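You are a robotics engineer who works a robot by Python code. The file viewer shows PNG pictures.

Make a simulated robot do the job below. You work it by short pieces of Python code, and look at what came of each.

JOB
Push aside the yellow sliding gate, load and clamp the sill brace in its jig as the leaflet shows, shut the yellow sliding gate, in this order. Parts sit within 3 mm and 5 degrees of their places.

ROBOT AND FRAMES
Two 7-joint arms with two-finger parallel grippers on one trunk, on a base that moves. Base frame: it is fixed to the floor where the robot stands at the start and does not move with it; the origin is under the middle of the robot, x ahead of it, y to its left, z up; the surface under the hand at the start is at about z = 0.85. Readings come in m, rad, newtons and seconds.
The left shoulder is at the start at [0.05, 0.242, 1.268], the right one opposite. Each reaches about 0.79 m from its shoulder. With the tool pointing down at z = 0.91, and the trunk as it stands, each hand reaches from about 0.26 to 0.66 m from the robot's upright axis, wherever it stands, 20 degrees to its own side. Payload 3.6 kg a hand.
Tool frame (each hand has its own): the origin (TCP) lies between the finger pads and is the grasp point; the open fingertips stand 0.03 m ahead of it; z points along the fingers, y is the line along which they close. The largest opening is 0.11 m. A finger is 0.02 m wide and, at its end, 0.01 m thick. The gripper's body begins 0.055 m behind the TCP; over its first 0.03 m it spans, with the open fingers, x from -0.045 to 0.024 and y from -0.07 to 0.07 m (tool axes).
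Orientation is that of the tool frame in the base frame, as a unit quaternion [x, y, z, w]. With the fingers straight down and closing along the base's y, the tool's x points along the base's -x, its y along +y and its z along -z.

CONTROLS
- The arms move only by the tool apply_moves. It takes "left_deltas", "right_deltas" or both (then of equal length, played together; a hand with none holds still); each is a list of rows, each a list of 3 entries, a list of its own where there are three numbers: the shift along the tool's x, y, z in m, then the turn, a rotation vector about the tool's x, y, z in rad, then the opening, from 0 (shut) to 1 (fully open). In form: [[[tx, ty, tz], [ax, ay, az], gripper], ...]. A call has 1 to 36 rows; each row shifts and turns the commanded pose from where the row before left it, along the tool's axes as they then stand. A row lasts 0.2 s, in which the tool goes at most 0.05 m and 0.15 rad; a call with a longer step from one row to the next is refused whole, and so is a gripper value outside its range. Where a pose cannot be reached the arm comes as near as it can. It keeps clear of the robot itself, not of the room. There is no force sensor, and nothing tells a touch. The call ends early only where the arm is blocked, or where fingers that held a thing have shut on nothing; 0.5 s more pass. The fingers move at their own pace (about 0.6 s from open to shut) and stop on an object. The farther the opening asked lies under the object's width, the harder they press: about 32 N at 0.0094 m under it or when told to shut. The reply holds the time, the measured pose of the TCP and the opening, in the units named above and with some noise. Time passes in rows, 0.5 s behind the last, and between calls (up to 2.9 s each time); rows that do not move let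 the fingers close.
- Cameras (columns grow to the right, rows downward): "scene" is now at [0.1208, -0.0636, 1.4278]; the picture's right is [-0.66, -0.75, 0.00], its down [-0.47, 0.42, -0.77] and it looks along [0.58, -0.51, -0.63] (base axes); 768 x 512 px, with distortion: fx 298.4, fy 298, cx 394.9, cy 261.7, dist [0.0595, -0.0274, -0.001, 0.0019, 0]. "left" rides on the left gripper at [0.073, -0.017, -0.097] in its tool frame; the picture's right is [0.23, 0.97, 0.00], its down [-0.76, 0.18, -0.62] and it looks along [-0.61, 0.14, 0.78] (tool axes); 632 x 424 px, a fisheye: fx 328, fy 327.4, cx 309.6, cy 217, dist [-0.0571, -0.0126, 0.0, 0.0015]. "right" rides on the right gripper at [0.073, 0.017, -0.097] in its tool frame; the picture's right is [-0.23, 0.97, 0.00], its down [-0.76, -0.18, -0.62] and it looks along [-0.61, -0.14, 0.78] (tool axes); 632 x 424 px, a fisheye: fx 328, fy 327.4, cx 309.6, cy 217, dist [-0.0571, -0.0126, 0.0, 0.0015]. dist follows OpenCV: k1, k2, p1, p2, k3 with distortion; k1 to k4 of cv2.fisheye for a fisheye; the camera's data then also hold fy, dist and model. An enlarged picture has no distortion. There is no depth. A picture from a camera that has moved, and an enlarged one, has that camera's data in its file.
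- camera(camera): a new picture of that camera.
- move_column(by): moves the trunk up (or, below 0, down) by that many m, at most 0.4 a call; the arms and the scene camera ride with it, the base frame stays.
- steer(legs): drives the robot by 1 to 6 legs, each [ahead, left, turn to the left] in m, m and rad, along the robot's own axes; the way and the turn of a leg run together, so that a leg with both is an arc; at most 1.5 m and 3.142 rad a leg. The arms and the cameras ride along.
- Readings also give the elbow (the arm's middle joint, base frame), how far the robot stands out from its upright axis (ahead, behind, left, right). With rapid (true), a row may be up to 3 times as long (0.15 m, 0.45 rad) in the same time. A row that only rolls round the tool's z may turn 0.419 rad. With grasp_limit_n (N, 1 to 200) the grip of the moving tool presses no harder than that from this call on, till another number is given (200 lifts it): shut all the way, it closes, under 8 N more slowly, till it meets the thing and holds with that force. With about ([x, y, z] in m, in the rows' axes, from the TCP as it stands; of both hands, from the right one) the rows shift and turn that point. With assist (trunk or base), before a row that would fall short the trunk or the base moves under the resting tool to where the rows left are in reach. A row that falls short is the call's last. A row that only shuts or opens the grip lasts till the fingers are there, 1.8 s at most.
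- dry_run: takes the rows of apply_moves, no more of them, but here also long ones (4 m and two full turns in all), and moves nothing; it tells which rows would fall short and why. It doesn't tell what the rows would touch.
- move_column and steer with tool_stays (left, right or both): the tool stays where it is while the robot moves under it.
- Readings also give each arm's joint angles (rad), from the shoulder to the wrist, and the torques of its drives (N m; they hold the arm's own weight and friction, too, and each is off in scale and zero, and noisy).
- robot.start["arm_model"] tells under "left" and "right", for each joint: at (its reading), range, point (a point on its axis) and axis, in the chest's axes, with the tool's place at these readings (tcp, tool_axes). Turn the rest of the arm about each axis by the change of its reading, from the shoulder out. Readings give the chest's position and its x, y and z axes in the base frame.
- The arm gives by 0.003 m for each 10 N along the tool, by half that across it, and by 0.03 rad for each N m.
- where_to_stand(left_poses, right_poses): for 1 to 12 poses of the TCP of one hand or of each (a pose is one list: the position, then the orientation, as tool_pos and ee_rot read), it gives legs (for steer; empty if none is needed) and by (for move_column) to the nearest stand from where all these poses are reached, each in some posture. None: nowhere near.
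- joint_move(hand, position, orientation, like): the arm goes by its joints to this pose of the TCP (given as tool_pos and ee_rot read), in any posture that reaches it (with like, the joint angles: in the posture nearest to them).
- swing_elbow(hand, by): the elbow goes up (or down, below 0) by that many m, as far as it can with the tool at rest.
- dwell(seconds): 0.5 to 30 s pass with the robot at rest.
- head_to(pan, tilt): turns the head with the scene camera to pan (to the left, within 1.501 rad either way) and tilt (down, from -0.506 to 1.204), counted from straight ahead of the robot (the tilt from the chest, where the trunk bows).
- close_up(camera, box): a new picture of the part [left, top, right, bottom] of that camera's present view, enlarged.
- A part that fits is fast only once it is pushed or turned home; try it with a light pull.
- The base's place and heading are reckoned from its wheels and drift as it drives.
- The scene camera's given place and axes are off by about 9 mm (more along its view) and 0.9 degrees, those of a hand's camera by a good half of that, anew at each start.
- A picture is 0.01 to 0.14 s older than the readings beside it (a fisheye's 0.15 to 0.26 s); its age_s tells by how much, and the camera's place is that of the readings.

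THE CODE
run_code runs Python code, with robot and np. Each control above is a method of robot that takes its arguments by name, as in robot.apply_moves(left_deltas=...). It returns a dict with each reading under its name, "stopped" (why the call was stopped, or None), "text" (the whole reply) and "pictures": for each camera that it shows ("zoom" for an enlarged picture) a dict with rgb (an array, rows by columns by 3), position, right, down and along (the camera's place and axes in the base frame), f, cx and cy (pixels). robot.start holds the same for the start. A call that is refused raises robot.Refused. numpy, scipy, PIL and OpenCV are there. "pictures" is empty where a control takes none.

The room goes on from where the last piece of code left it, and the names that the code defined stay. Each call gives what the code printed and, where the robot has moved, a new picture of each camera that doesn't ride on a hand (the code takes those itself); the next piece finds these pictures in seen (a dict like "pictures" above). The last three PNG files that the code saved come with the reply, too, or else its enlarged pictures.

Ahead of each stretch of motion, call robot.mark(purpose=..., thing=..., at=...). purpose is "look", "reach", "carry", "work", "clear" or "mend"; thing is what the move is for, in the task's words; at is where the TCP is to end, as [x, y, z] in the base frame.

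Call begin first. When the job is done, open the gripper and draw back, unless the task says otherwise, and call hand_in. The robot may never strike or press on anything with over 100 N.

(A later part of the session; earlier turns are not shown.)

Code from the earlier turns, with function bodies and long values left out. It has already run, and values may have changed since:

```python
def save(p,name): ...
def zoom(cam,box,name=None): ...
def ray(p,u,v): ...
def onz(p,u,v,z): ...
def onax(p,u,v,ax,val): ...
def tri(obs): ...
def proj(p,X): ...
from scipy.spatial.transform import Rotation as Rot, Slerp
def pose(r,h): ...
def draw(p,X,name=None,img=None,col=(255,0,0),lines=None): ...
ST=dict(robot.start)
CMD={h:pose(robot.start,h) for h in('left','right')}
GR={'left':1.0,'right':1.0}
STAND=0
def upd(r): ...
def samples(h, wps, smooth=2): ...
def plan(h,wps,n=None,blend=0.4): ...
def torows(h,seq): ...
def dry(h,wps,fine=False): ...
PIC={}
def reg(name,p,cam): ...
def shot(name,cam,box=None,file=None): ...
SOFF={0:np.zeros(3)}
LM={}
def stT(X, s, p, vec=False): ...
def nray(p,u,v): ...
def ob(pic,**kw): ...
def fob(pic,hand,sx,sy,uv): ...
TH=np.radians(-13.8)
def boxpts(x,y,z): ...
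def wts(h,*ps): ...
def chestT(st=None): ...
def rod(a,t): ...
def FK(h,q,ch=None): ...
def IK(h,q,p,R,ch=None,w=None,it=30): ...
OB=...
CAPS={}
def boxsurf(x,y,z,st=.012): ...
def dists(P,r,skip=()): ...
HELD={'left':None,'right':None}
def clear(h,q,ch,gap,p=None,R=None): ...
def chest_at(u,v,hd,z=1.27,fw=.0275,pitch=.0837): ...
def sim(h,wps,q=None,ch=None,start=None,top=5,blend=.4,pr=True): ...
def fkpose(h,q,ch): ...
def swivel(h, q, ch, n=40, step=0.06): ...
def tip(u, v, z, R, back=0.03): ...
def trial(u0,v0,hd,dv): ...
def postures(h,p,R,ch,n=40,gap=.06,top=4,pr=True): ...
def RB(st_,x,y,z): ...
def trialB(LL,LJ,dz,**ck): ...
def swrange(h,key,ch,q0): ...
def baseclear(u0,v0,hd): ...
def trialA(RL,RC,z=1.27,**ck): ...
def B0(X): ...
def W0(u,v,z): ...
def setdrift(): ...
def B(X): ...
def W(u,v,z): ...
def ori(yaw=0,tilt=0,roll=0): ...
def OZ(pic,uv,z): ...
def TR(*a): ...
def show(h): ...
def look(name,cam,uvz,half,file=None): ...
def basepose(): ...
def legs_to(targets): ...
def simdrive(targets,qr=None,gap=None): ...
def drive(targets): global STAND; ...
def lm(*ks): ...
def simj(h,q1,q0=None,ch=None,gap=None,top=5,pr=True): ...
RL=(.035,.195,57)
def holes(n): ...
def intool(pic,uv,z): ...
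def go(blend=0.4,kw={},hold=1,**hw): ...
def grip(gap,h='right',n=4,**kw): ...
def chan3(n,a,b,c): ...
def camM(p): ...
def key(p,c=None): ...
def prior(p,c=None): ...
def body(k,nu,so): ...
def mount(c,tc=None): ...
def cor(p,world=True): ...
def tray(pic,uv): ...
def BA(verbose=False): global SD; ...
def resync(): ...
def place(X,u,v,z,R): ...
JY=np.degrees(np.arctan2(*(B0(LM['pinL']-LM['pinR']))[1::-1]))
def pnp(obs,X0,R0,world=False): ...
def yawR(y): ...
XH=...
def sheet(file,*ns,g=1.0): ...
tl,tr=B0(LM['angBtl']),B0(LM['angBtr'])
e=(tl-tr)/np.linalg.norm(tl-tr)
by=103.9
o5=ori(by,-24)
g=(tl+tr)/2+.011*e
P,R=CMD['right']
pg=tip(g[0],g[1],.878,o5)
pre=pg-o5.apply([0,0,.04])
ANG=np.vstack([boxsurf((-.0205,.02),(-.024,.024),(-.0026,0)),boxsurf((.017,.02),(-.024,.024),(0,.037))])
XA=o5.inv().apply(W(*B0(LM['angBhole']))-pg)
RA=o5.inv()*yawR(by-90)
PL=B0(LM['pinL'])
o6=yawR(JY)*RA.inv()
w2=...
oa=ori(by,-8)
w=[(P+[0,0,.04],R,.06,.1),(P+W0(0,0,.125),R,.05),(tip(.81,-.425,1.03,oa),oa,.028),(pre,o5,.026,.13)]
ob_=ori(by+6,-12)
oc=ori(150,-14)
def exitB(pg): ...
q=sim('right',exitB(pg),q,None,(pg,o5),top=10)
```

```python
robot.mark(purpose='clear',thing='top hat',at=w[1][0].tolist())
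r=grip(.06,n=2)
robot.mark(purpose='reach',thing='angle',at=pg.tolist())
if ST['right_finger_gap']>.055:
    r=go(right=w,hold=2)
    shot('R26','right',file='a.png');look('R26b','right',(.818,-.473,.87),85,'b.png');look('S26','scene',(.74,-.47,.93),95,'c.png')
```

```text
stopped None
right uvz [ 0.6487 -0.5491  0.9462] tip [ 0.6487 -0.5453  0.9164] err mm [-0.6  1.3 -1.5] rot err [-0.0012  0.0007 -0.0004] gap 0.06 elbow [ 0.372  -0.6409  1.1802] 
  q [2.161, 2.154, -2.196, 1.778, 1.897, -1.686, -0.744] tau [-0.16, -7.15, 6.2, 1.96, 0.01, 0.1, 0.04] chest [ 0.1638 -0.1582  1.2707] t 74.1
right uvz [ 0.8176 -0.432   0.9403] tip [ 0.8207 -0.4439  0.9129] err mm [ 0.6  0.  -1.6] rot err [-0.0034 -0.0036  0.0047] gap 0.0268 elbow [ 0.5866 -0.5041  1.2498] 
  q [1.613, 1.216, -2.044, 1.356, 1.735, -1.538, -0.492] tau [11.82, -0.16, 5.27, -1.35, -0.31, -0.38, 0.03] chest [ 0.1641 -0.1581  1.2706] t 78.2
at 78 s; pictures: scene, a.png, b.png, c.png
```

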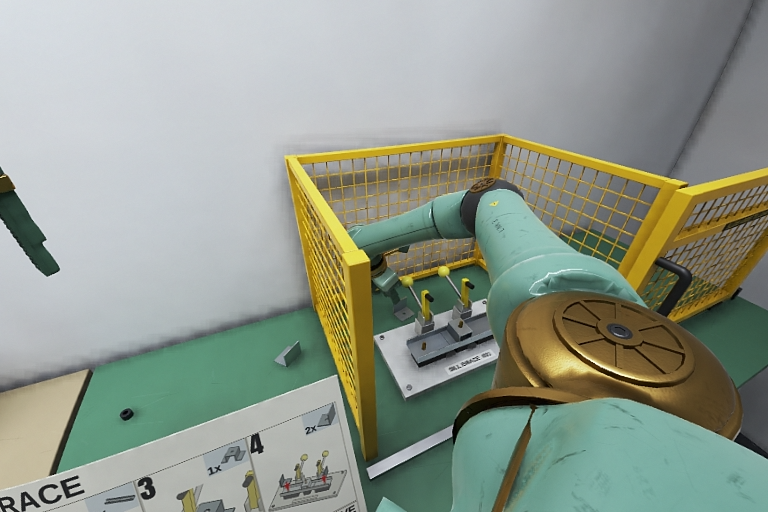

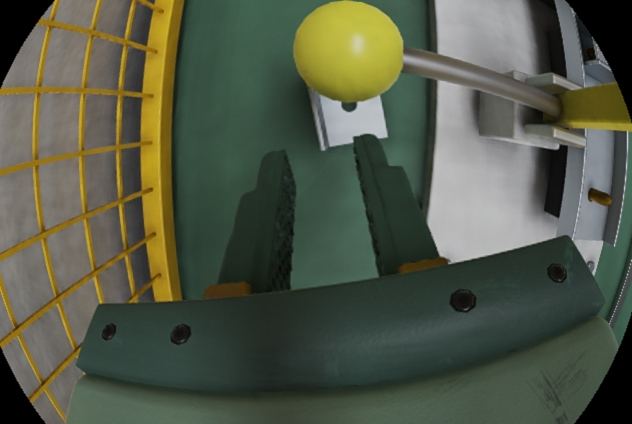

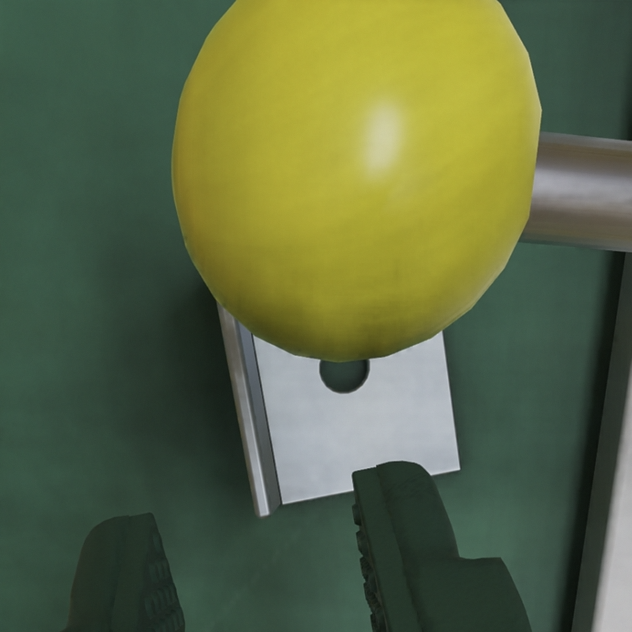

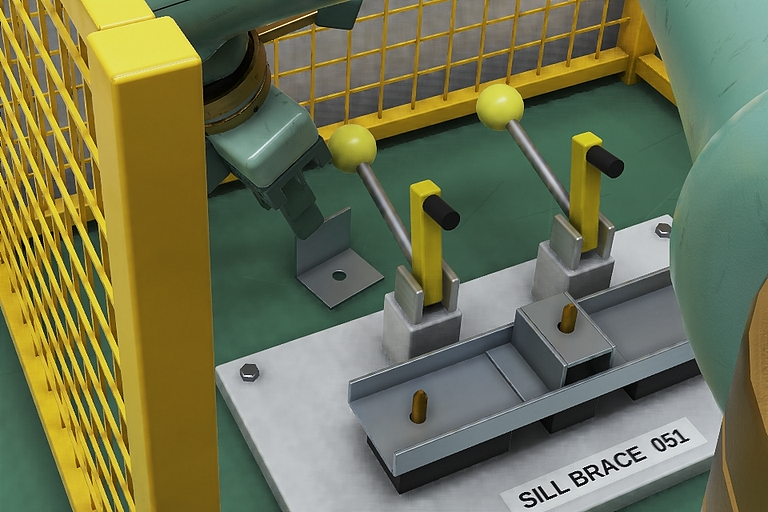

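```python
ob('R26b',angBhole=(344.5,368.5),angBtl=(263,516),angBfl=(460,469));ob('R26',pinL=(610,201))
BA();resync()
tl,tr=B0(LM['angBtl']),B0(LM['angBtr']);e=(tl-tr)/np.linalg.norm(tl-tr);g=(tl+tr)/2+.011*e
a,b=OZ('R26b',(263,516),.8894),OZ('R26b',(226,315),.8894);print(a,b,g,np.degrees(np.arctan2(*(a-b)[1::-1])),np.cross(e,g-a))
o5=ori(by,-24);pg=tip(g[0],g[1],.878,o5)
r=go(right=[(pg,o5,.026,.06)],hold=0);r=grip(0,n=4);shot('R27','right',file='a.png')
robot.mark(purpose='carry',thing='angle',at=place(XA,PL[0],PL[1],.90,o6).tolist())
HELD['right']=XA+RA.apply(ANG);w2=exitB(pg)
if .001<ST['right_finger_gap']<.006:
    r=go(right=w2[:2],hold=0);shot('R28b','right',[270,60,430,220],'b.png')
```

```text
rms 0.65 [(('R11b', -1, 1), 2.9, 0.8), (('S17', 'bMFL'), 2.5, 1.7), (('S17', 'bMFR'), 2.1, 1.5), (('R17w', 'pinR'), 1.9, 1.2), (('S17', 'bRFL'), 1.8, 1.3)]
true-cmd mm [-0.4  0.  -2.5] rot [-0.0021 -0.0028  0.0049] tip [ 0.8196 -0.4439  0.9121]
[ 0.8211 -0.4475  0.8894] [ 0.829  -0.4789  0.8894] [ 0.8239 -0.4597  0.8895] 104.15005977080136 [0.0001 0.     0.0001]
right uvz [ 0.8232 -0.4474  0.9068] tip [ 0.8261 -0.4594  0.8794] err mm [2.3 0.5 1.4] rot err [-0.0047  0.0003 -0.0033] gap 0.0268 elbow [ 0.5901 -0.4958  1.2358] 
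  q [1.513, 1.178, -2.04, 1.246, 1.712, -1.412, -0.569] tau [11.7, 1.74, 4.72, -1.17, -0.4, -0.25, 0.04] chest [ 0.164  -0.1581  1.2706] t 79.7
stopped None
right uvz [ 0.8229 -0.4475  0.9063] tip [ 0.8258 -0.4595  0.8789] err mm [2.  0.4 0.9] rot err [-0.0037  0.0019 -0.0036] gap 0.0022 elbow [ 0.5901 -0.4958  1.2358] 
  q [1.511, 1.178, -2.04, 1.246, 1.712, -1.412, -0.569] tau [12.18, 1.93, 4.49, -1.27, -0.43, -0.34, 0.05] chest [ 0.1641 -0.1581  1.2706] t 80.9
right uvz [ 0.8067 -0.4022  0.9578] tip [ 0.8088 -0.408   0.9284] err mm [-0.1  1.7  0.5] rot err [ 0.0006  0.0012 -0.004 ] gap 0.0022 elbow [ 0.5773 -0.5214  1.2538] 
  q [1.662, 1.292, -1.991, 1.431, 1.861, -1.485, -0.675] tau [11.56, -0.1, 5.88, -0.69, -0.28, -0.07, 0.08] chest [ 0.1643 -0.158   1.2705] t 82.7
at 83 s; pictures: scene, a.png, b.png
```

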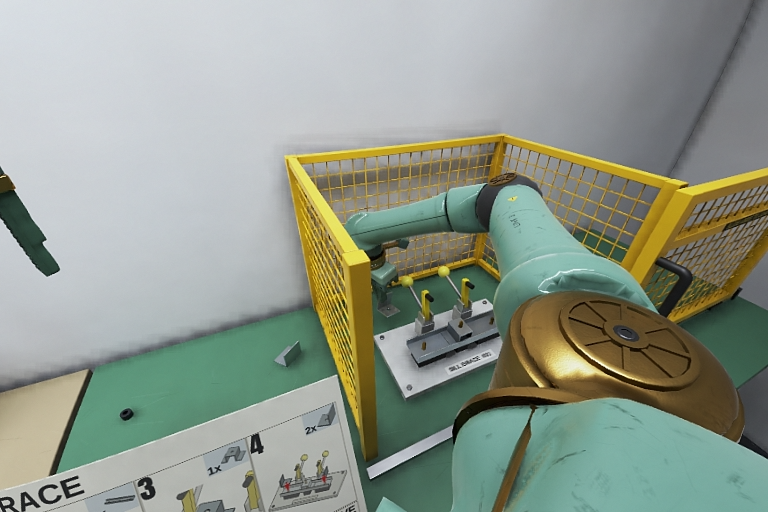

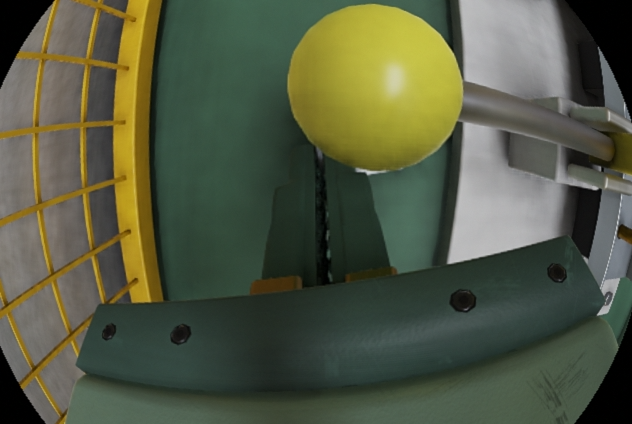

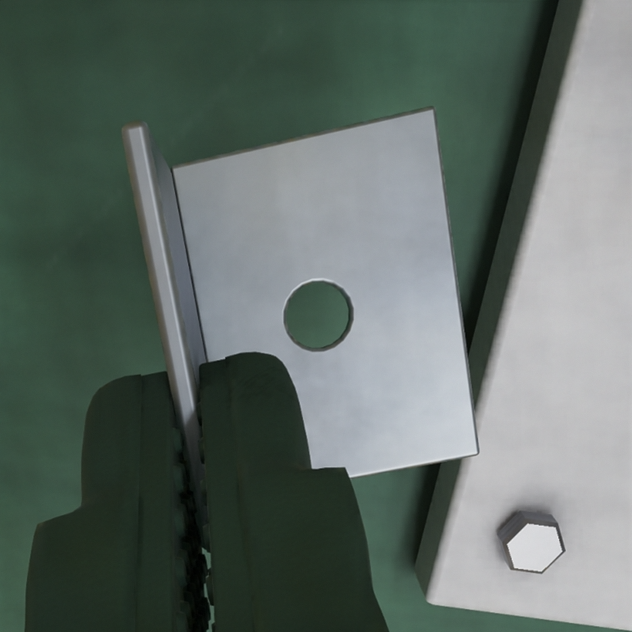

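```python
AM_={'h':(0,0,0),'fr':(-.0202,-.024,0),'fl':(-.0202,.024,0),'ir':(.0168,-.024,0),'il':(.0168,.024,0),'tr':(.0181,-.0238,.037),'tl':(.0181,.0238,.037)}
XA,RA=pnp([('R28b',uv,AM_[k]) for k,uv in dict(h=(318.5,315),fr=(434,108),fl=(479,455),ir=(174,167),tr=(135,125)).items()],XA,RA)
print(RA.as_matrix(),XA+RA.apply([.0181,.011,.03]))
HELD['right']=XA+RA.apply(ANG);o6=yawR(JY)*RA.inv();PL=B0(LM['pinL'])
w=[(tip(.73,-.398,.975,oc),oc,0,.12),(place(XA,PL[0],PL[1],.95,o6),o6,0,.12),(place(XA,PL[0],PL[1],.928,o6),o6,0,.05)]
q=sim('right',w,top=8);dry('right',w+[(place(XA,PL[0],PL[1],.90,o6),o6,0,.1)],True)
```

```text
pnp res mm [0.2  0.33 0.23 0.17 0.04] pos [-0.0007  0.0183  0.0598] drot deg [-0.3186 -0.403   0.0141]
[[ 0.0002 -0.9107  0.4132]
 [-1.     -0.0025 -0.005 ]
 [ 0.0056 -0.4131 -0.9106]] [ 0.0017 -0.      0.0281]
right 14 rows ikerr 0.0002 dq 0.14 q [ 1.72  2.05 -2.1   2.42  1.14 -1.29 -1.6 ] margin [1.21 0.5  0.46 0.08 1.02 1.29 1.4 ] elbow [ 0.3837 -0.6506  1.2459] 
     held-pinL 6@13, held-postL 15@8, held-armL 17@7, held-rodL 27@4, held-chan 28@13, held-ballL 29@1, held-plate 33@0, fore-cageL 33@1
every row is in reach
at 83 s; pictures: scene
```

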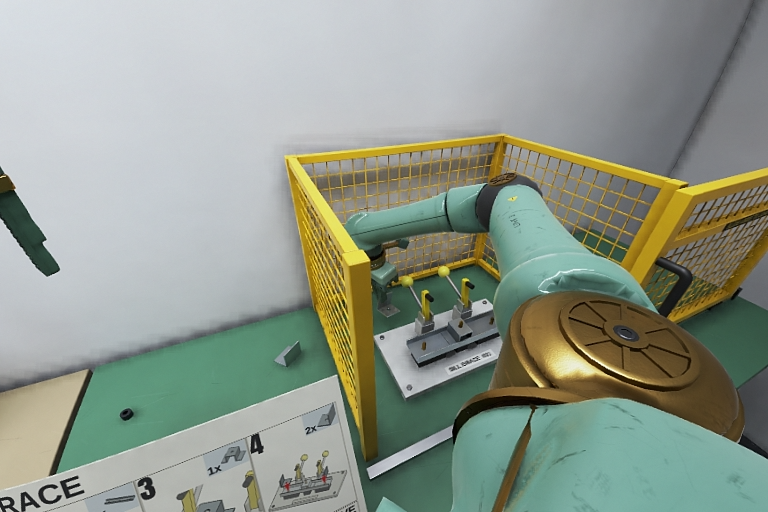

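```python
r=go(right=w,hold=2)
shot('R29','right',file='a.png');shot('R29b','right',[270,60,430,220]);look('R29m','right',B0(LM['pinM']),60);sheet('b.png','R29b','R29m');look('S29','scene',(.65,-.48,.92),70,'c.png')
```

```text
right uvz [ 0.6239 -0.4249  0.984 ] tip [ 0.6362 -0.4247  0.9566] err mm [0.1 1.4 1.1] rot err [ 0.0014  0.0046 -0.0102] gap 0.0022 elbow [ 0.3813 -0.6501  1.2412] 
  q [1.754, 2.049, -2.114, 2.421, 1.161, -1.319, -1.588] tau [0.47, -1.26, 5.26, 2.21, -0.41, -0.03, 0.07] chest [ 0.1641 -0.1582  1.2707] t 86.0
at 86 s; pictures: scene, a.png, b.png, c.png
```

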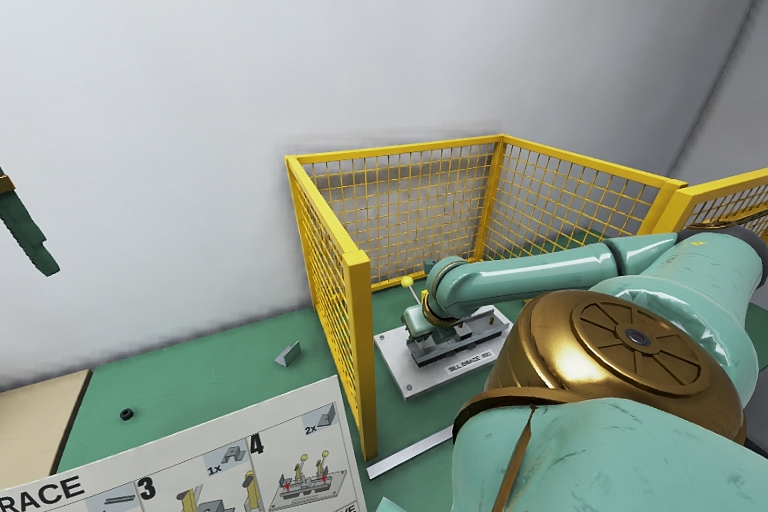

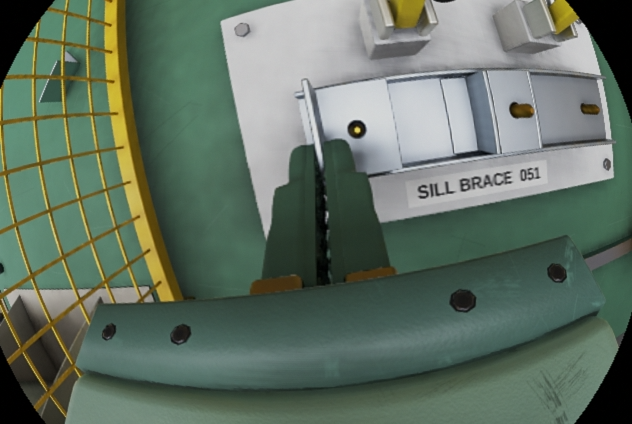

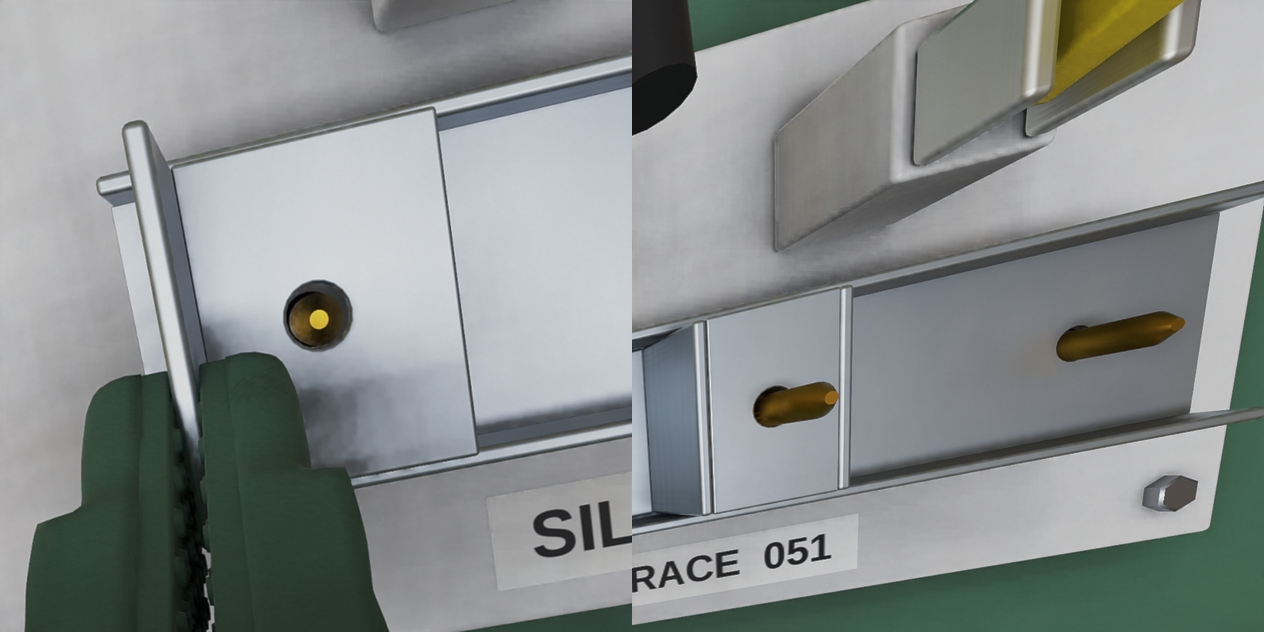

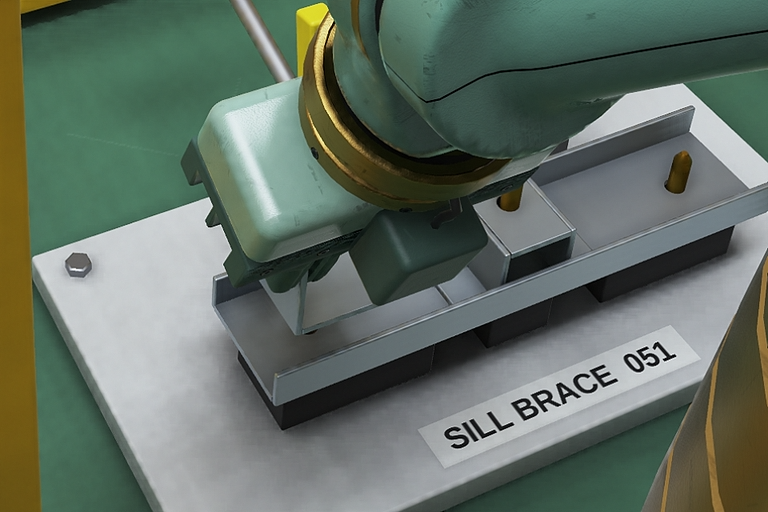

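```python
ob('R29b',pinL=(319,319.5),labL=(497,590));ob('R29m',pinM=(199,397.5),pinR=(550,323),boltFR=(549,493),labR=(225,568));ob('R29',boltBL=(241.5,29.5))
BA();resync();P,R=CMD['right'];d=(B(P+R.apply(XA))-B0(LM['pinL']))*1000;print('hole-pin',np.round(d,2),B0((R*RA).apply([1,0,0])),B0((R*RA).apply([0,0,1])))
PL=B0(LM['pinL']);o6=yawR(90.5)*RA.inv()
if np.hypot(*d[:2])<2.5:
    r=go(right=[(place(XA,PL[0],PL[1],.922,o6),o6,0,.012),(place(XA,PL[0],PL[1],.910,o6),o6,0,.018),(place(XA,PL[0],PL[1],.9003,o6),o6,0,.02)],hold=1)
    shot('R30b','right',[270,60,430,220],'a.png');look('S30','scene',(.65,-.48,.92),64,'c.png')
```

```text
rms 0.65 [(('R11b', -1, 1), 2.9, 0.8), (('S17', 'bMFL'), 2.5, 1.7), (('S17', 'bMFR'), 2.1, 1.5), (('R17w', 'pinR'), 1.9, 1.2), (('S17', 'bRFL'), 1.9, 1.3)]
true-cmd mm [0.8 0.7 0.7] rot [ 0.0019  0.0052 -0.0097] tip [ 0.637  -0.4256  0.9562]
hole-pin [0.47 0.55 9.09] [0.0017 1.     0.0019] [ 0.0052 -0.0019  1.    ]
right uvz [ 0.6256 -0.4265  0.9562] tip [ 0.6382 -0.4261  0.929 ] err mm [ 1.8 -0.   1. ] rot err [-0.0019 -0.0096  0.0114] gap 0.0022 elbow [ 0.396  -0.646   1.2437] 
  q [1.719, 2.0, -2.217, 2.372, 0.99, -1.196, -1.553] tau [-0.46, -1.2, 3.19, 3.29, 0.55, -0.02, 0.16] chest [ 0.1633 -0.1585  1.2718] t 88.7
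at 89 s; pictures: scene, a.png, c.png
```

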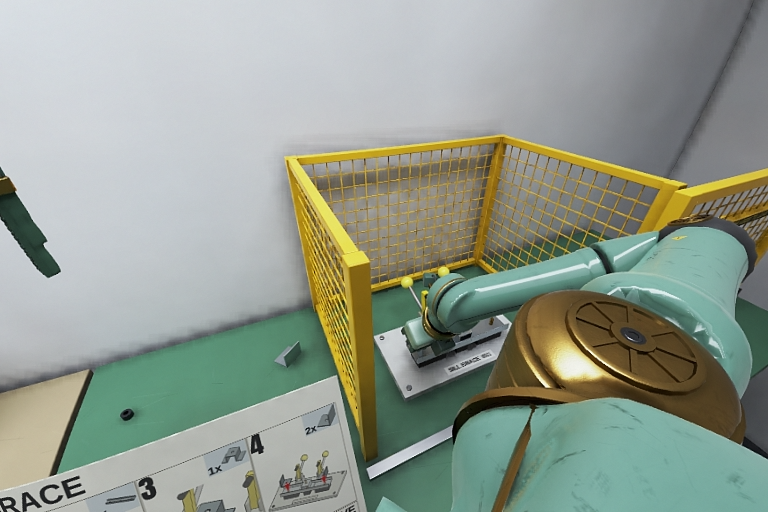

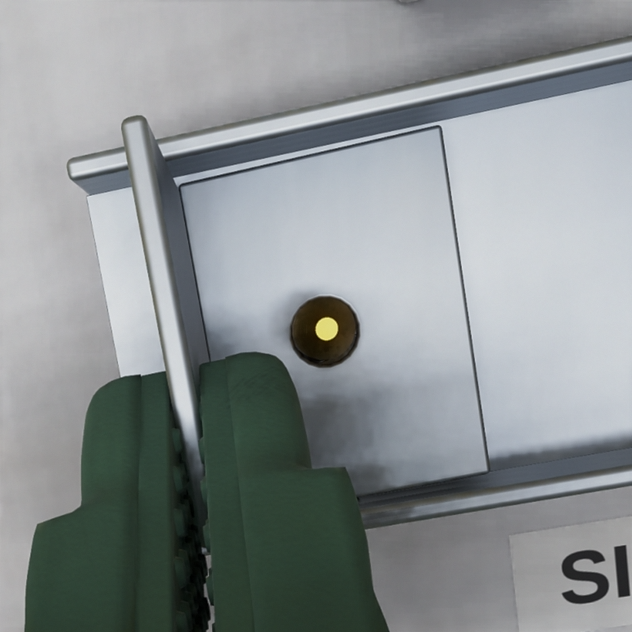

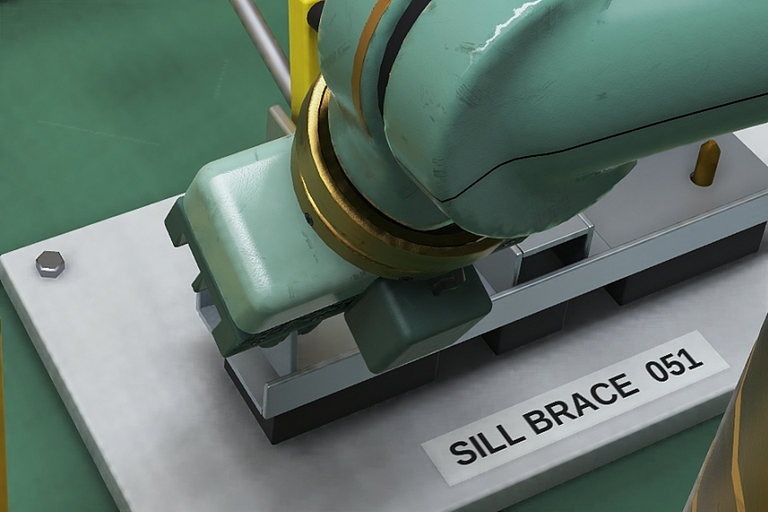

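```python
X2,R2_=pnp([('R30b',uv,AM_[k]) for k,uv in dict(h=(324.5,331),fr=(440,126),fl=(489,471),ir=(181,185),tr=(134,120)).items()],XA,RA)
robot.mark(purpose='clear',thing='angle',at=(CMD['right'][0]+[0,0,.1]).tolist())
r=grip(.02,n=3);HELD['right']=None
shot('R31b','right',[270,60,430,220]);look('R31m','right',B0(LM['pinM']),60);sheet('a.png','R31b','R31m')
```

```text
pnp res mm [0.13 0.23 0.12 0.14 0.01] pos [-0.0023  0.0188  0.0579] drot deg [-0.8063 -4.8998 -0.4098]
stopped None
right uvz [ 0.6241 -0.4266  0.9559] tip [ 0.6367 -0.4262  0.9287] err mm [ 0.3 -0.1  0.7] rot err [-0.0022 -0.0077  0.0114] gap 0.0202 elbow [ 0.3951 -0.6447  1.2471] 
  q [1.716, 2.004, -2.215, 2.377, 0.991, -1.199, -1.552] tau [0.89, -1.79, 4.56, 2.24, -0.38, 0.02, 0.07] chest [ 0.163  -0.1588  1.2719] t 89.7
at 90 s; pictures: scene, a.png
```

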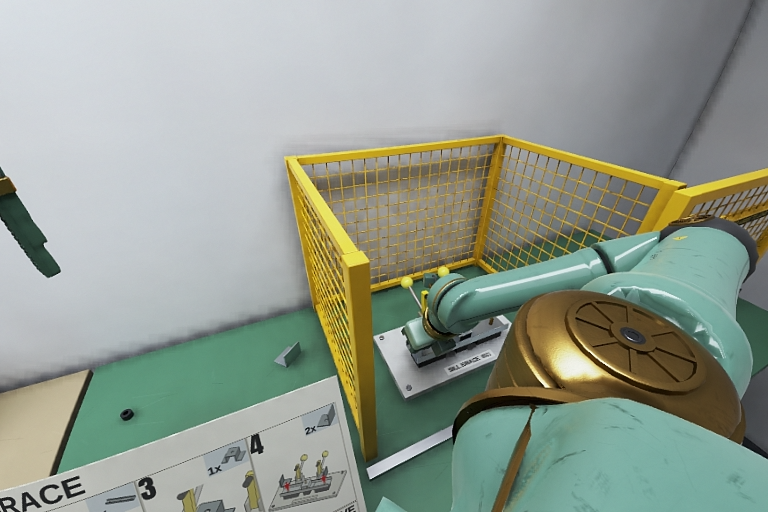

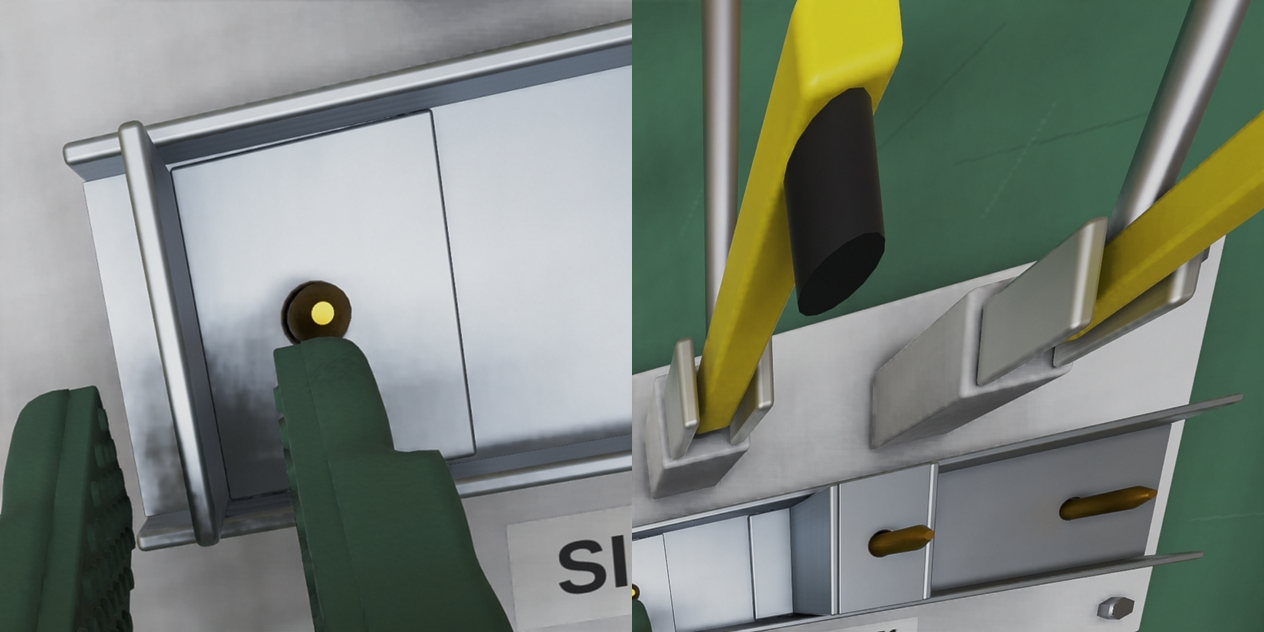

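```python
ob('R31b',pinL=(322.5,313),labL=(517,630));ob('R31m',pinM=(301,535),pinR=(523,493),boltFR=(492,608),labR=(285,617))
BA();resync()
Xw,Rw=pnp([('R31b',uv,AM_[k]) for k,uv in dict(fr=(431,111),fl=(475,454),ir=(172,169),il=(230,500),tr=(131,125),tl=(209,541)).items()],W0(.648,-.444,.90),Rot.from_euler('z',TH+np.radians(90.4)),True);print(B0(Xw))
OB['angL']=((.624,-.4275,.85),(.672,-.424,.937))
bp=basepose();P,R=CMD['right']
w=[(P+W0(-.008,0,.035),R,.02,.08),(W(.60,-.46,1.08),ori(160,-12),.024),(W(.56,-.47,1.16),ori(80,0),.026),(RB(bp,.155,-.475,1.205),ori(-10,12),.028)]
q=sim('right',w,top=6);dry('right',w,True)
OUT=[(.025,-.13,33),(.015,.18,33),RL];simdrive(OUT,q,.028)
ch=chest_at(*RL);tl,tr=B0(LM['angAtl']),B0(LM['angAtr']);ay=np.degrees(np.arctan2(*(tr-tl)[1::-1]));print(tl,tr,ay);gA=(tl+tr)/2
o7=ori(ay,18);w7=[(tip(gA[0]-.06,gA[1]+.09,1.17,o7),o7,.028),(tip(gA[0]-.007,gA[1]+.008,.92,o7),o7,.026,.16),(tip(gA[0],gA[1],.877,o7),o7,.026,.06)]
q2=sim('right',w7,q,ch,fkpose('right',q,ch),top=8)
```

```text
rms 1.10 [(('R31m', 'labR'), 16.9, 19.3), (('R11b', -1, 1), 2.9, 0.8), (('S17', 'bMFL'), 2.5, 1.7), (('S17', 'bMFR'), 2.2, 1.5), (('R17w', 'pinR'), 1.9, 1.2)]
true-cmd mm [-0.6 -0.2  0.4] rot [-0.0027 -0.007   0.0095] tip [ 0.6357 -0.4264  0.9284]
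pnp res mm [0.13 0.11 0.27 0.21 0.06 0.03] pos [ 0.5232 -0.5856  0.9002] drot deg [-0.0596  0.2451  0.7104]
[ 0.6478 -0.4439  0.9002]
right 30 rows ikerr 0.0002 dq 0.24 q [ 1.16  2.56 -0.89  2.49  2.43 -1.58  1.32] margin [1.25 0.01 0.36 0.02 0.4  1.01 1.42] elbow [ 0.2535 -0.6217  1.4049] 
     fingers-angL 7@0, fingers-pinL 18@0, fingers-chan 31@0, fingers-blocks 33@0, fingers-postL 60@0, fingers-plate 62@0
every row is in reach
drive end [ 0.035  0.195 57.   ] base clear 0.038 [(('right', 'fingers', 'leaf'), 0.056), (('right', 'body', 'cageL'), 0.064), (('right', 'fingers', 'cageL'), 0.078), (('right', 'flange', 'cageL'), 0.089)]
[ 0.7642 -0.1559  0.8897] [ 0.7942 -0.1919  0.8897] -50.169079455560066
right 23 rows ikerr 0.0002 dq 0.12 q [ 1.06  1.71 -2.02  1.    2.18 -0.73  1.29] margin [1.82 0.01 0.54 0.04 0.44 1.28 1.19] elbow [ 0.5131 -0.086   1.2677] 
     fingers-table 24@22, body-cageL 43@22, fingers-cageL 55@22, fingers-leaf 55@0, fore-leaf 65@22, wrist-cageL 67@22, flange-cageL 70@22, fore-cageL 73@22
at 90 s; pictures: scene
```

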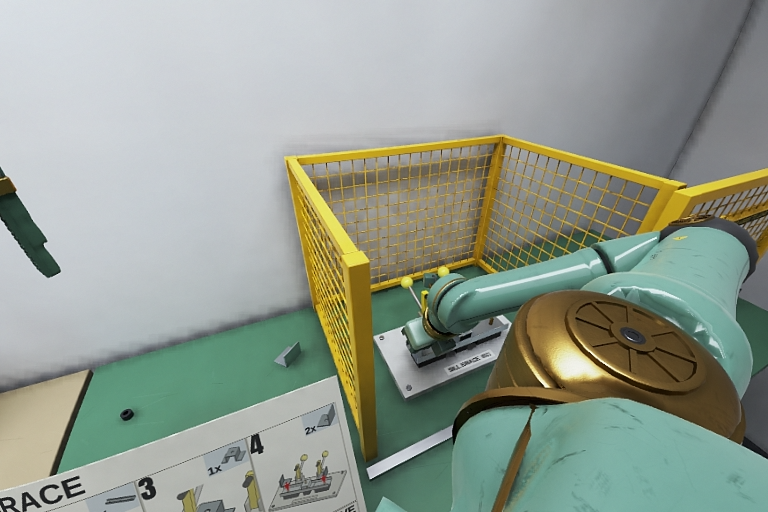

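```python
ob('R31m',labR=None)
robot.mark(purpose='clear',thing='angle',at=w[-1][0].tolist())
r=go(right=w,hold=0)
look('S32','scene',(.65,-.53,.92),70,'a.png')
if not r['stopped']:
    simdrive(OUT)
    robot.mark(purpose='reach',thing='second angle',at=w7[-1][0].tolist())
    r=drive(OUT);setdrift()
    shot('R33','right',file='b.png');shot('S33','scene',[385,180,535,330],'c.png')
    sim('right',w7,top=8)
```

```text
right uvz [ 0.5364 -0.473   1.2042] tip [ 0.5424 -0.4741  1.1748] err mm [-0.1  0.6 -0.8] rot err [ 0.0016  0.0046 -0.0072] gap 0.0259 elbow [ 0.2649 -0.6398  1.363 ] 
  q [1.302, 2.464, -0.892, 2.485, 2.491, -1.798, 1.482] tau [-3.44, 3.27, 4.21, -3.3, -0.1, 0.01, 0.1] chest [ 0.1636 -0.1576  1.2702] t 96.2
drive end [ 0.035  0.195 57.   ] base clear 0.038 [(('right', 'fingers', 'leaf'), 0.058), (('right', 'body', 'cageL'), 0.065), (('right', 'fingers', 'cageL'), 0.079), (('right', 'flange', 'cageL'), 0.09)]
stopped None base [ 0.0337  0.1902 56.8583] stand 4
right uvz [0.5152 0.0659 1.2042] tip [0.5211 0.0672 1.1748] err mm [0. 0. 0.] rot err [0. 0. 0.] gap 0.0259 elbow [ 0.3291 -0.1917  1.3647] 
  q [1.302, 2.464, -0.894, 2.485, 2.487, -1.796, 1.48] tau [-2.65, 3.48, 4.16, -2.99, -0.16, 0.06, 0.03] chest [0.051  0.2161 1.2706] t 100.9
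right 23 rows ikerr 0.0002 dq 0.12 q [ 1.36  1.74 -2.21  1.02  2.06 -0.8   1.35] margin [1.61 0.1  0.35 0.04 0.4  1.07 1.08] elbow [ 0.5065 -0.0975  1.2613] 
     fingers-table 24@22, body-cageL 43@22, fingers-cageL 55@22, fingers-leaf 56@0, elbow-cageL 57@15, fore-leaf 59@22, fore-cageL 61@15, upper-cageL 67@15
at 101 s; pictures: scene, a.png, b.png, c.png
```

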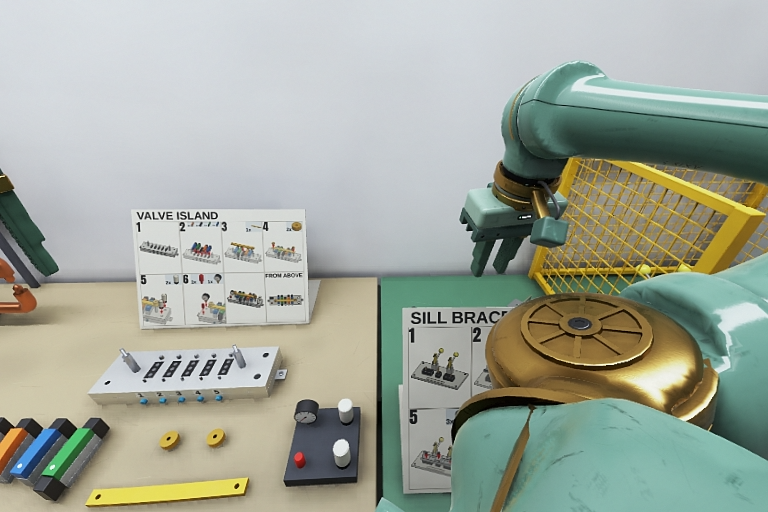

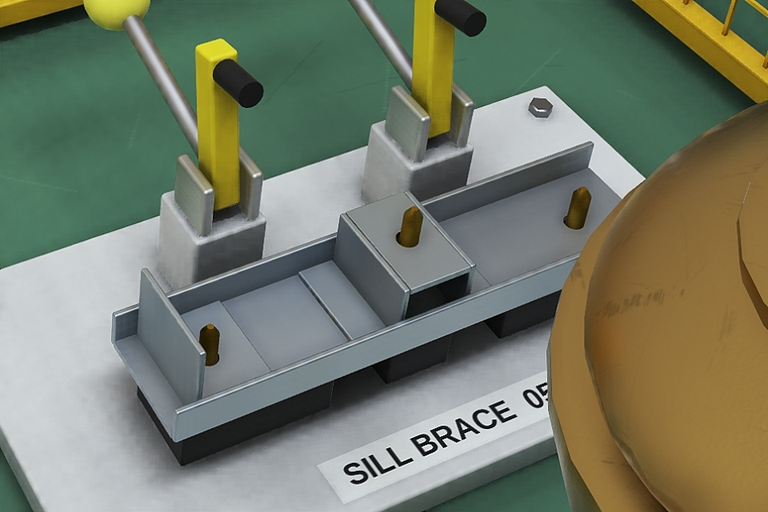

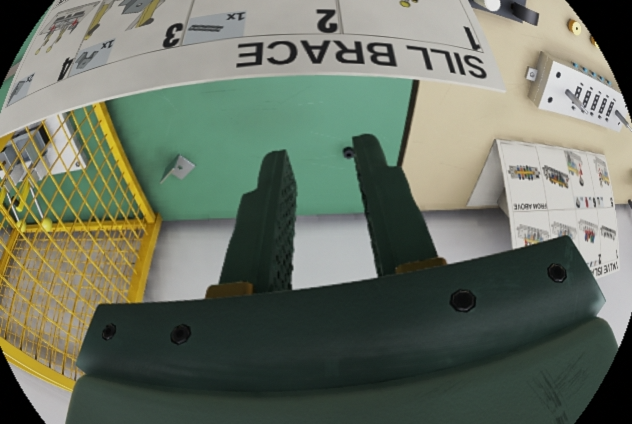

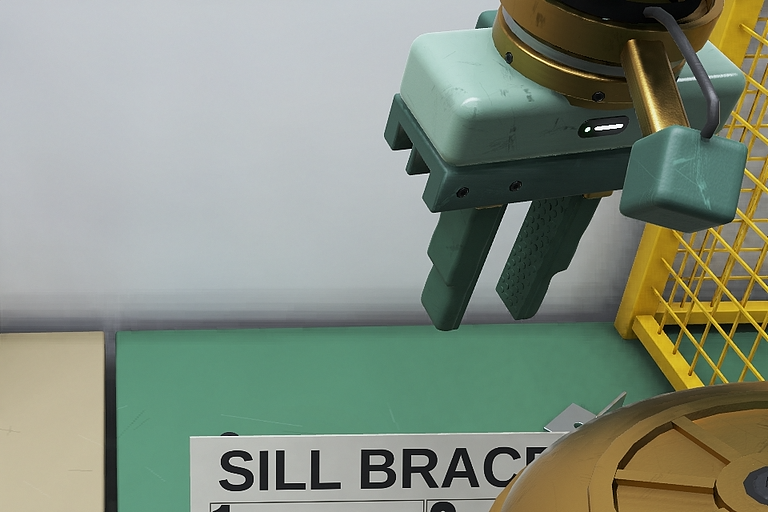

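```python
ob('S33',leafTL=(190,436),angAfl=(544,426),angAfr=(574,403),angAtr=(625,393));ob('R33',leafTL=(505,92),ringB=(349,153),angAhole=(181,168.5))
BA();print(SOFF[STAND],basepose());resync()
o7=ori(ay,18);w7=[(tip(gA[0]-.06,gA[1]+.09,1.17,o7),o7,.026),(tip(gA[0]-.007,gA[1]+.008,.915,o7),o7,.026,.16)]
sim('right',w7,top=6);r=dry('right',w7+[(tip(gA[0],gA[1],.877,o7),o7)],True)
if 'every row' in r['text'] and np.abs(SOFF[STAND]).max()<.015:
    r=go(right=w7,hold=2);shot('R34','right',file='a.png');look('R34b','right',(.787,-.167,.87),80,'b.png')
```

```text
rms 0.65 [(('R11b', -1, 1), 2.9, 0.8), (('S17', 'bMFL'), 2.5, 1.7), (('S17', 'bMFR'), 2.1, 1.5), (('R17w', 'pinR'), 1.9, 1.2), (('S17', 'bRFL'), 1.9, 1.3)]
[-0.0001  0.     -0.002 ] [ 0.0336  0.1915 56.8271]
true-cmd mm [ 0.4 -0.7  0.6] rot [-0.0004 -0.0015  0.0013] tip [0.5214 0.0675 1.1755]
right 19 rows ikerr 0.0002 dq 0.12 q [ 1.32  1.87 -1.98  1.17  1.9  -0.96  1.5 ] margin [1.65 0.1  0.58 0.05 0.4  1.07 1.08] elbow [ 0.4847 -0.1201  1.2798] 
     body-cageL 51@18, fingers-leaf 57@0, elbow-cageL 58@15, fingers-table 62@18, fore-cageL 62@14, fingers-cageL 63@18
every row is in reach
right uvz [ 0.767  -0.1582  0.943 ] tip [ 0.773  -0.1653  0.9144] err mm [ 0.8  0.6 -0.5] rot err [ 0.0039  0.0002 -0.0011] gap 0.0259 elbow [ 0.4796 -0.1237  1.2761] 
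  q [1.391, 1.876, -2.011, 1.171, 1.873, -0.99, 1.506] tau [-0.53, 4.65, 4.43, -2.24, -0.29, 0.08, 0.09] chest [0.0515 0.217  1.2706] t 105.7
at 106 s; pictures: scene, a.png, b.png
```

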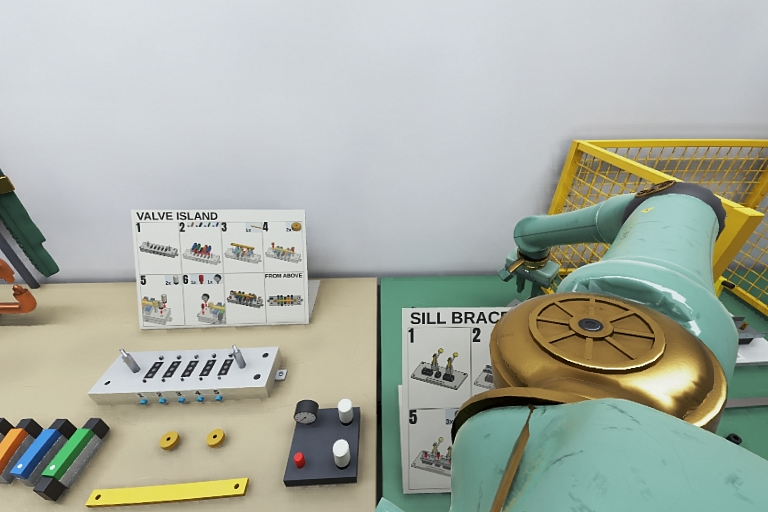

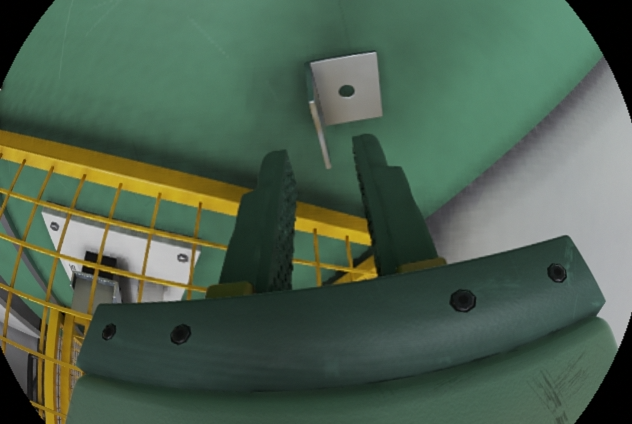

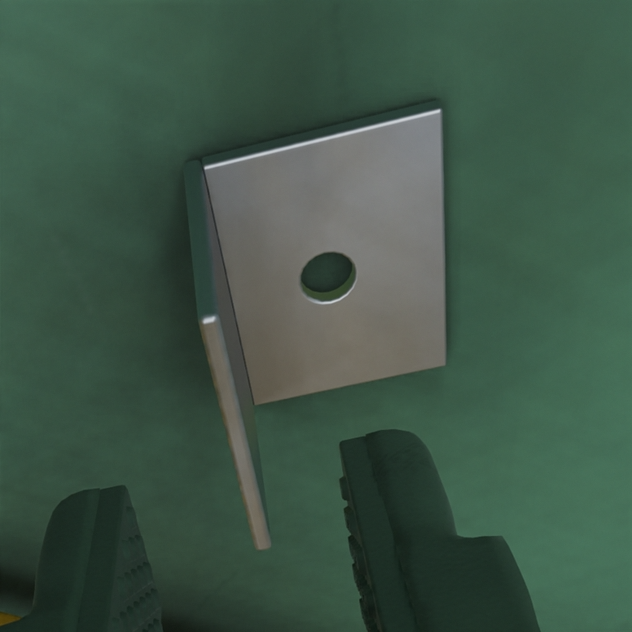

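```python
ob('R34b',angAhole=(328.5,277.5),angAfl=(441,109),angAfr=(446,365),angAtl=(209,318),angAtr=(263,548));ob('R34',boltBL=(182.5,259),boltFL=(53,227))
BA();resync()
tl,tr=OZ('R34b',(209,318),.8895),OZ('R34b',(263,548),.8895);ay=np.degrees(np.arctan2(*(tr-tl)[1::-1]));gA=(tl+tr)/2;print(tl,tr,ay)
o7=ori(ay,18);pg=tip(gA[0],gA[1],.8765,o7);w=[(pg,o7,.026,.06)];sim('right',w)
r=go(right=w,hold=0);r=grip(0,n=4);shot('R35b','right',[270,50,430,210])
robot.mark(purpose='carry',thing='second angle',at=W(.64,-.652,.953).tolist())
r=go(right=[(pg+W0(-.004,.005,.035),o7,0,.07)],hold=0);shot('R36b','right',[270,50,430,210]);sheet('a.png','R35b','R36b')
```

```text
rms 0.66 [(('R11b', -1, 1), 2.9, 0.8), (('S17', 'bMFL'), 2.5, 1.7), (('S17', 'bMFR'), 2.1, 1.5), (('R17w', 'pinR'), 1.9, 1.2), (('S6a', 'angAtl'), 1.8, 1.4)]
true-cmd mm [ 0.3 -0.2 -0.7] rot [0.0023 0.0014 0.0003] tip [ 0.7735 -0.1669  0.9143]
[ 0.7638 -0.1554  0.8895] [ 0.7939 -0.1916  0.8895] -50.26800030438996
right 6 rows ikerr 0.0000 dq 0.06 q [ 1.44  1.76 -2.25  1.03  2.01 -0.82  1.38] margin [1.53 0.7  0.31 0.99 0.85 1.89 1.5 ] elbow [ 0.5043 -0.1019  1.2589] 
     fingers-table 23@5, body-cageL 43@5, fingers-cageL 55@5, fore-leaf 56@5, elbow-cageL 63@0
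right uvz [ 0.7725 -0.1657  0.9074] tip [ 0.7784 -0.1727  0.8788] err mm [-0.4  0.7  2.4] rot err [0.0037 0.0006 0.0049] gap 0.0259 elbow [ 0.5034 -0.103   1.2593] 
  q [1.424, 1.761, -2.238, 1.03, 2.019, -0.822, 1.374] tau [0.33, 3.79, 2.87, -3.24, -0.22, 0.13, 0.05] chest [0.0518 0.2151 1.2706] t 107.3
stopped None
right uvz [ 0.7721 -0.1655  0.9076] tip [ 0.7782 -0.1728  0.8791] err mm [-0.8  0.9  2.6] rot err [-0.006  -0.0055 -0.002 ] gap 0.0022 elbow [ 0.5022 -0.102   1.2613] 
  q [1.412, 1.763, -2.225, 1.04, 1.993, -0.819, 1.403] tau [0.3, 4.32, 2.8, -2.71, -0.17, 0.14, 0.07] chest [0.0517 0.2153 1.2706] t 108.4
right uvz [ 0.7698 -0.1595  0.9415] tip [ 0.7758 -0.1668  0.913 ] err mm [0.9 1.8 1.5] rot err [-0.0028 -0.0021 -0.001 ] gap 0.0022 elbow [ 0.4866 -0.1217  1.2757] 
  q [1.365, 1.864, -2.014, 1.162, 1.878, -0.967, 1.508] tau [0.24, 4.81, 4.4, -2.81, -0.28, 0.03, 0.07] chest [0.0519 0.215  1.2706] t 110.0
at 110 s; pictures: scene, a.png
```

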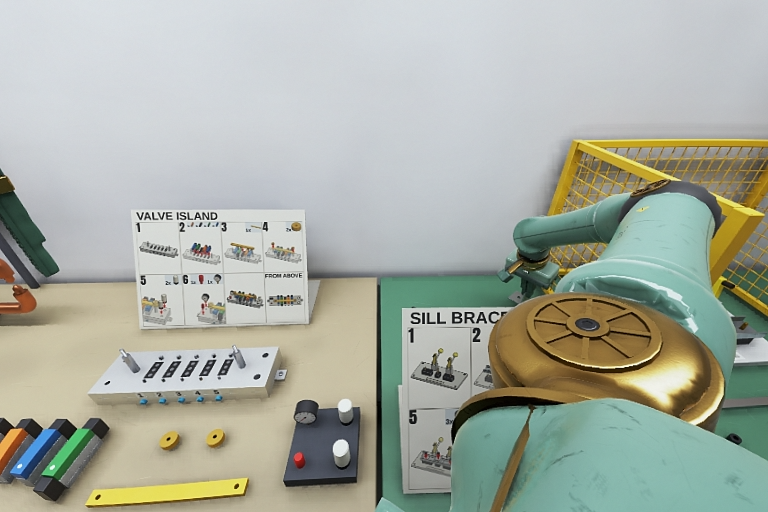

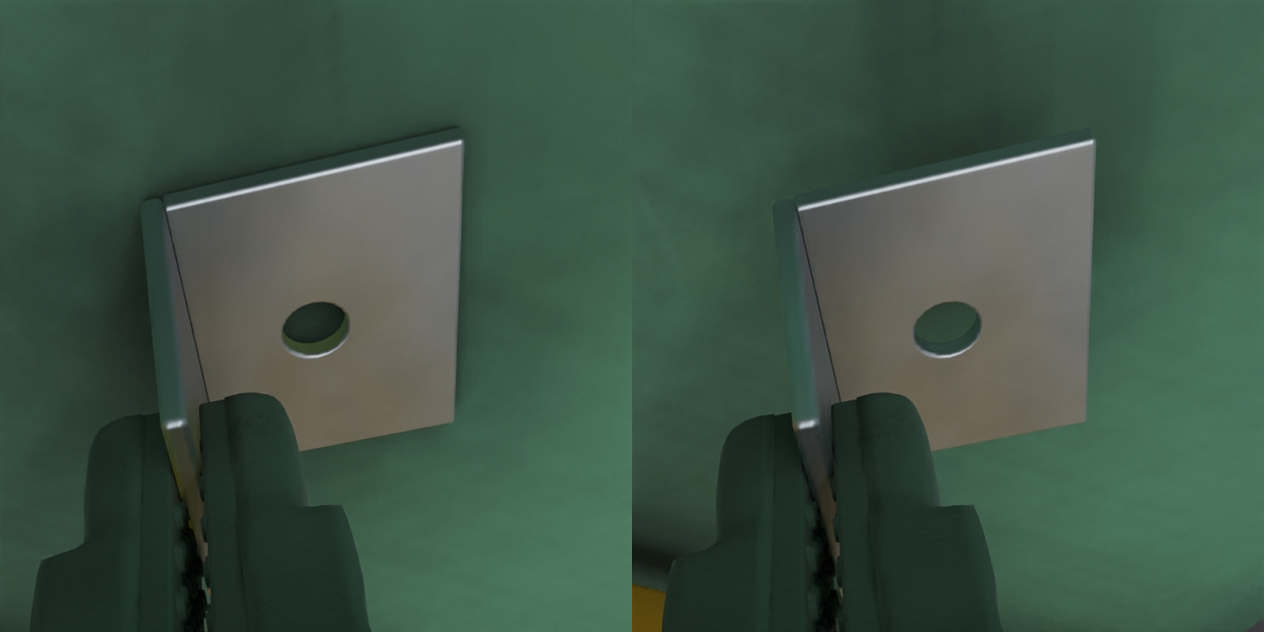

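```python
RA=o7.inv()*yawR(ay-90);XA=o7.inv().apply(W(*B0(LM['angAhole']))-pg)
AUV=dict(h=(315.5,330),fr=(463,140),fl=(454,421),ir=(166,208),tr=(175,424))
XA,RA=pnp([('R36b',uv,AM_[k]) for k,uv in AUV.items()],XA,RA);HELD['right']=XA+RA.apply(ANG)
bp=basepose();RC=(.04,-.19,34);BACK=[(.012,.18,33),RC]
w=[(tip(gA[0]-.06,gA[1]+.09,1.19,o7),o7,0,.18),(RB(bp,.155,-.485,1.225),ori(15,10),0,.18)]
q=sim('right',w,blend=.5);dry('right',w,True);simdrive(BACK,q)
ch=chest_at(*RC);PR=B0(LM['pinR']);o8=yawR(90.5-180)*RA.inv()
w8=[(place(XA,PR[0]-.01,PR[1],1.0,o8),o8,0,.18),(place(XA,PR[0],PR[1],.95,o8),o8,0,.1),(place(XA,PR[0],PR[1],.90,o8),o8,0,.05)]
q=sim('right',w8,q,ch,fkpose('right',q,ch),top=8)
HELD['right']=None;oR=ori(90,0);RA_=B0(LM['ringA'])
w9=[(w8[-1][0]+W0(-.01,0,.05),o8,.02),(tip(RA_[0]+.02,RA_[1]-.02,.98,oR),oR,.034),(tip(RA_[0],RA_[1],.853,oR),oR,.034)]
q=sim('right',w9,q,ch,w8[-1][:2],top=6)
w10=[(tip(RA_[0],RA_[1],.96,oR),oR,.0185),(tip(PL[0],PL[1],.97,oR),oR,.0185),(tip(PL[0],PL[1],.904,oR),oR,.0185)]
q=sim('right',w10,q,ch,w9[-1][:2],top=9);HELD['right']=XA+RA.apply(ANG)
```

```text
pnp res mm [0.21 0.2  0.12 0.17 0.11] pos [0.0053 0.0185 0.0554] drot deg [-0.3613  0.5131 -0.0336]
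right 20 rows ikerr 0.0002 dq 0.12 q [ 1.34  2.43 -0.87  2.39  2.61 -1.95  1.44] margin [1.6  0.13 0.58 0.12 0.25 0.91 1.05] elbow [ 0.3375 -0.1926  1.3547] 
     body-cageL 50@0, held-leaf 51@19, elbow-cageL 53@2, fore-cageL 57@3, held-cageL 62@0
every row is in reach
drive end [ 0.04 -0.19 34.  ] base clear 0.039 [(('right', 'held', 'leaf'), 0.046), (('right', 'held', 'cageL'), 0.056), (('right', 'body', 'cageL'), 0.059), (('right', 'fingers', 'cageL'), 0.075)]
right 18 rows ikerr 0.0002 dq 0.13 q [ 2.    2.   -2.16  1.49  1.7  -1.14  0.47] margin [0.97 0.15 0.41 0.13 0.29 0.91 1.57] elbow [ 0.299 -0.661  1.217] 
     held-pinR -4@15, held-chan 0@17, fingers-pinR 14@17, fingers-chan 26@17, fingers-blocks 27@17, held-postR 27@13, held-plate 31@17, held-padR 32@9
right 19 rows ikerr 0.0001 dq 0.18 q [ 1.81  1.79 -2.56  2.34  1.22 -1.21  0.12] margin [0.98 0.38 0.   0.03 1.03 1.18 2.5 ] elbow [ 0.347  -0.6458  1.2368] 
     fingers-table 3@18, fingers-pinR 20@0, fingers-chan 35@0, fingers-blocks 37@0, fingers-postR 56@0, body-padR 59@0
right 13 rows ikerr 0.0000 dq 0.16 q [ 1.75  1.46 -2.15  1.58  1.93 -1.28 -0.51] margin [1.09 0.58 0.05 0.01 0.88 1.2  2.49] elbow [ 0.4344 -0.5863  1.2581] 
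     fingers-angL 7@11, fingers-chan 7@12, body-padL 7@12, fingers-blocks 9@12, fingers-pinL 9@11, body-armL 12@12, fingers-table 12@0, fingers-padL 31@11, fingers-postL 32@12
at 110 s; pictures: scene
```

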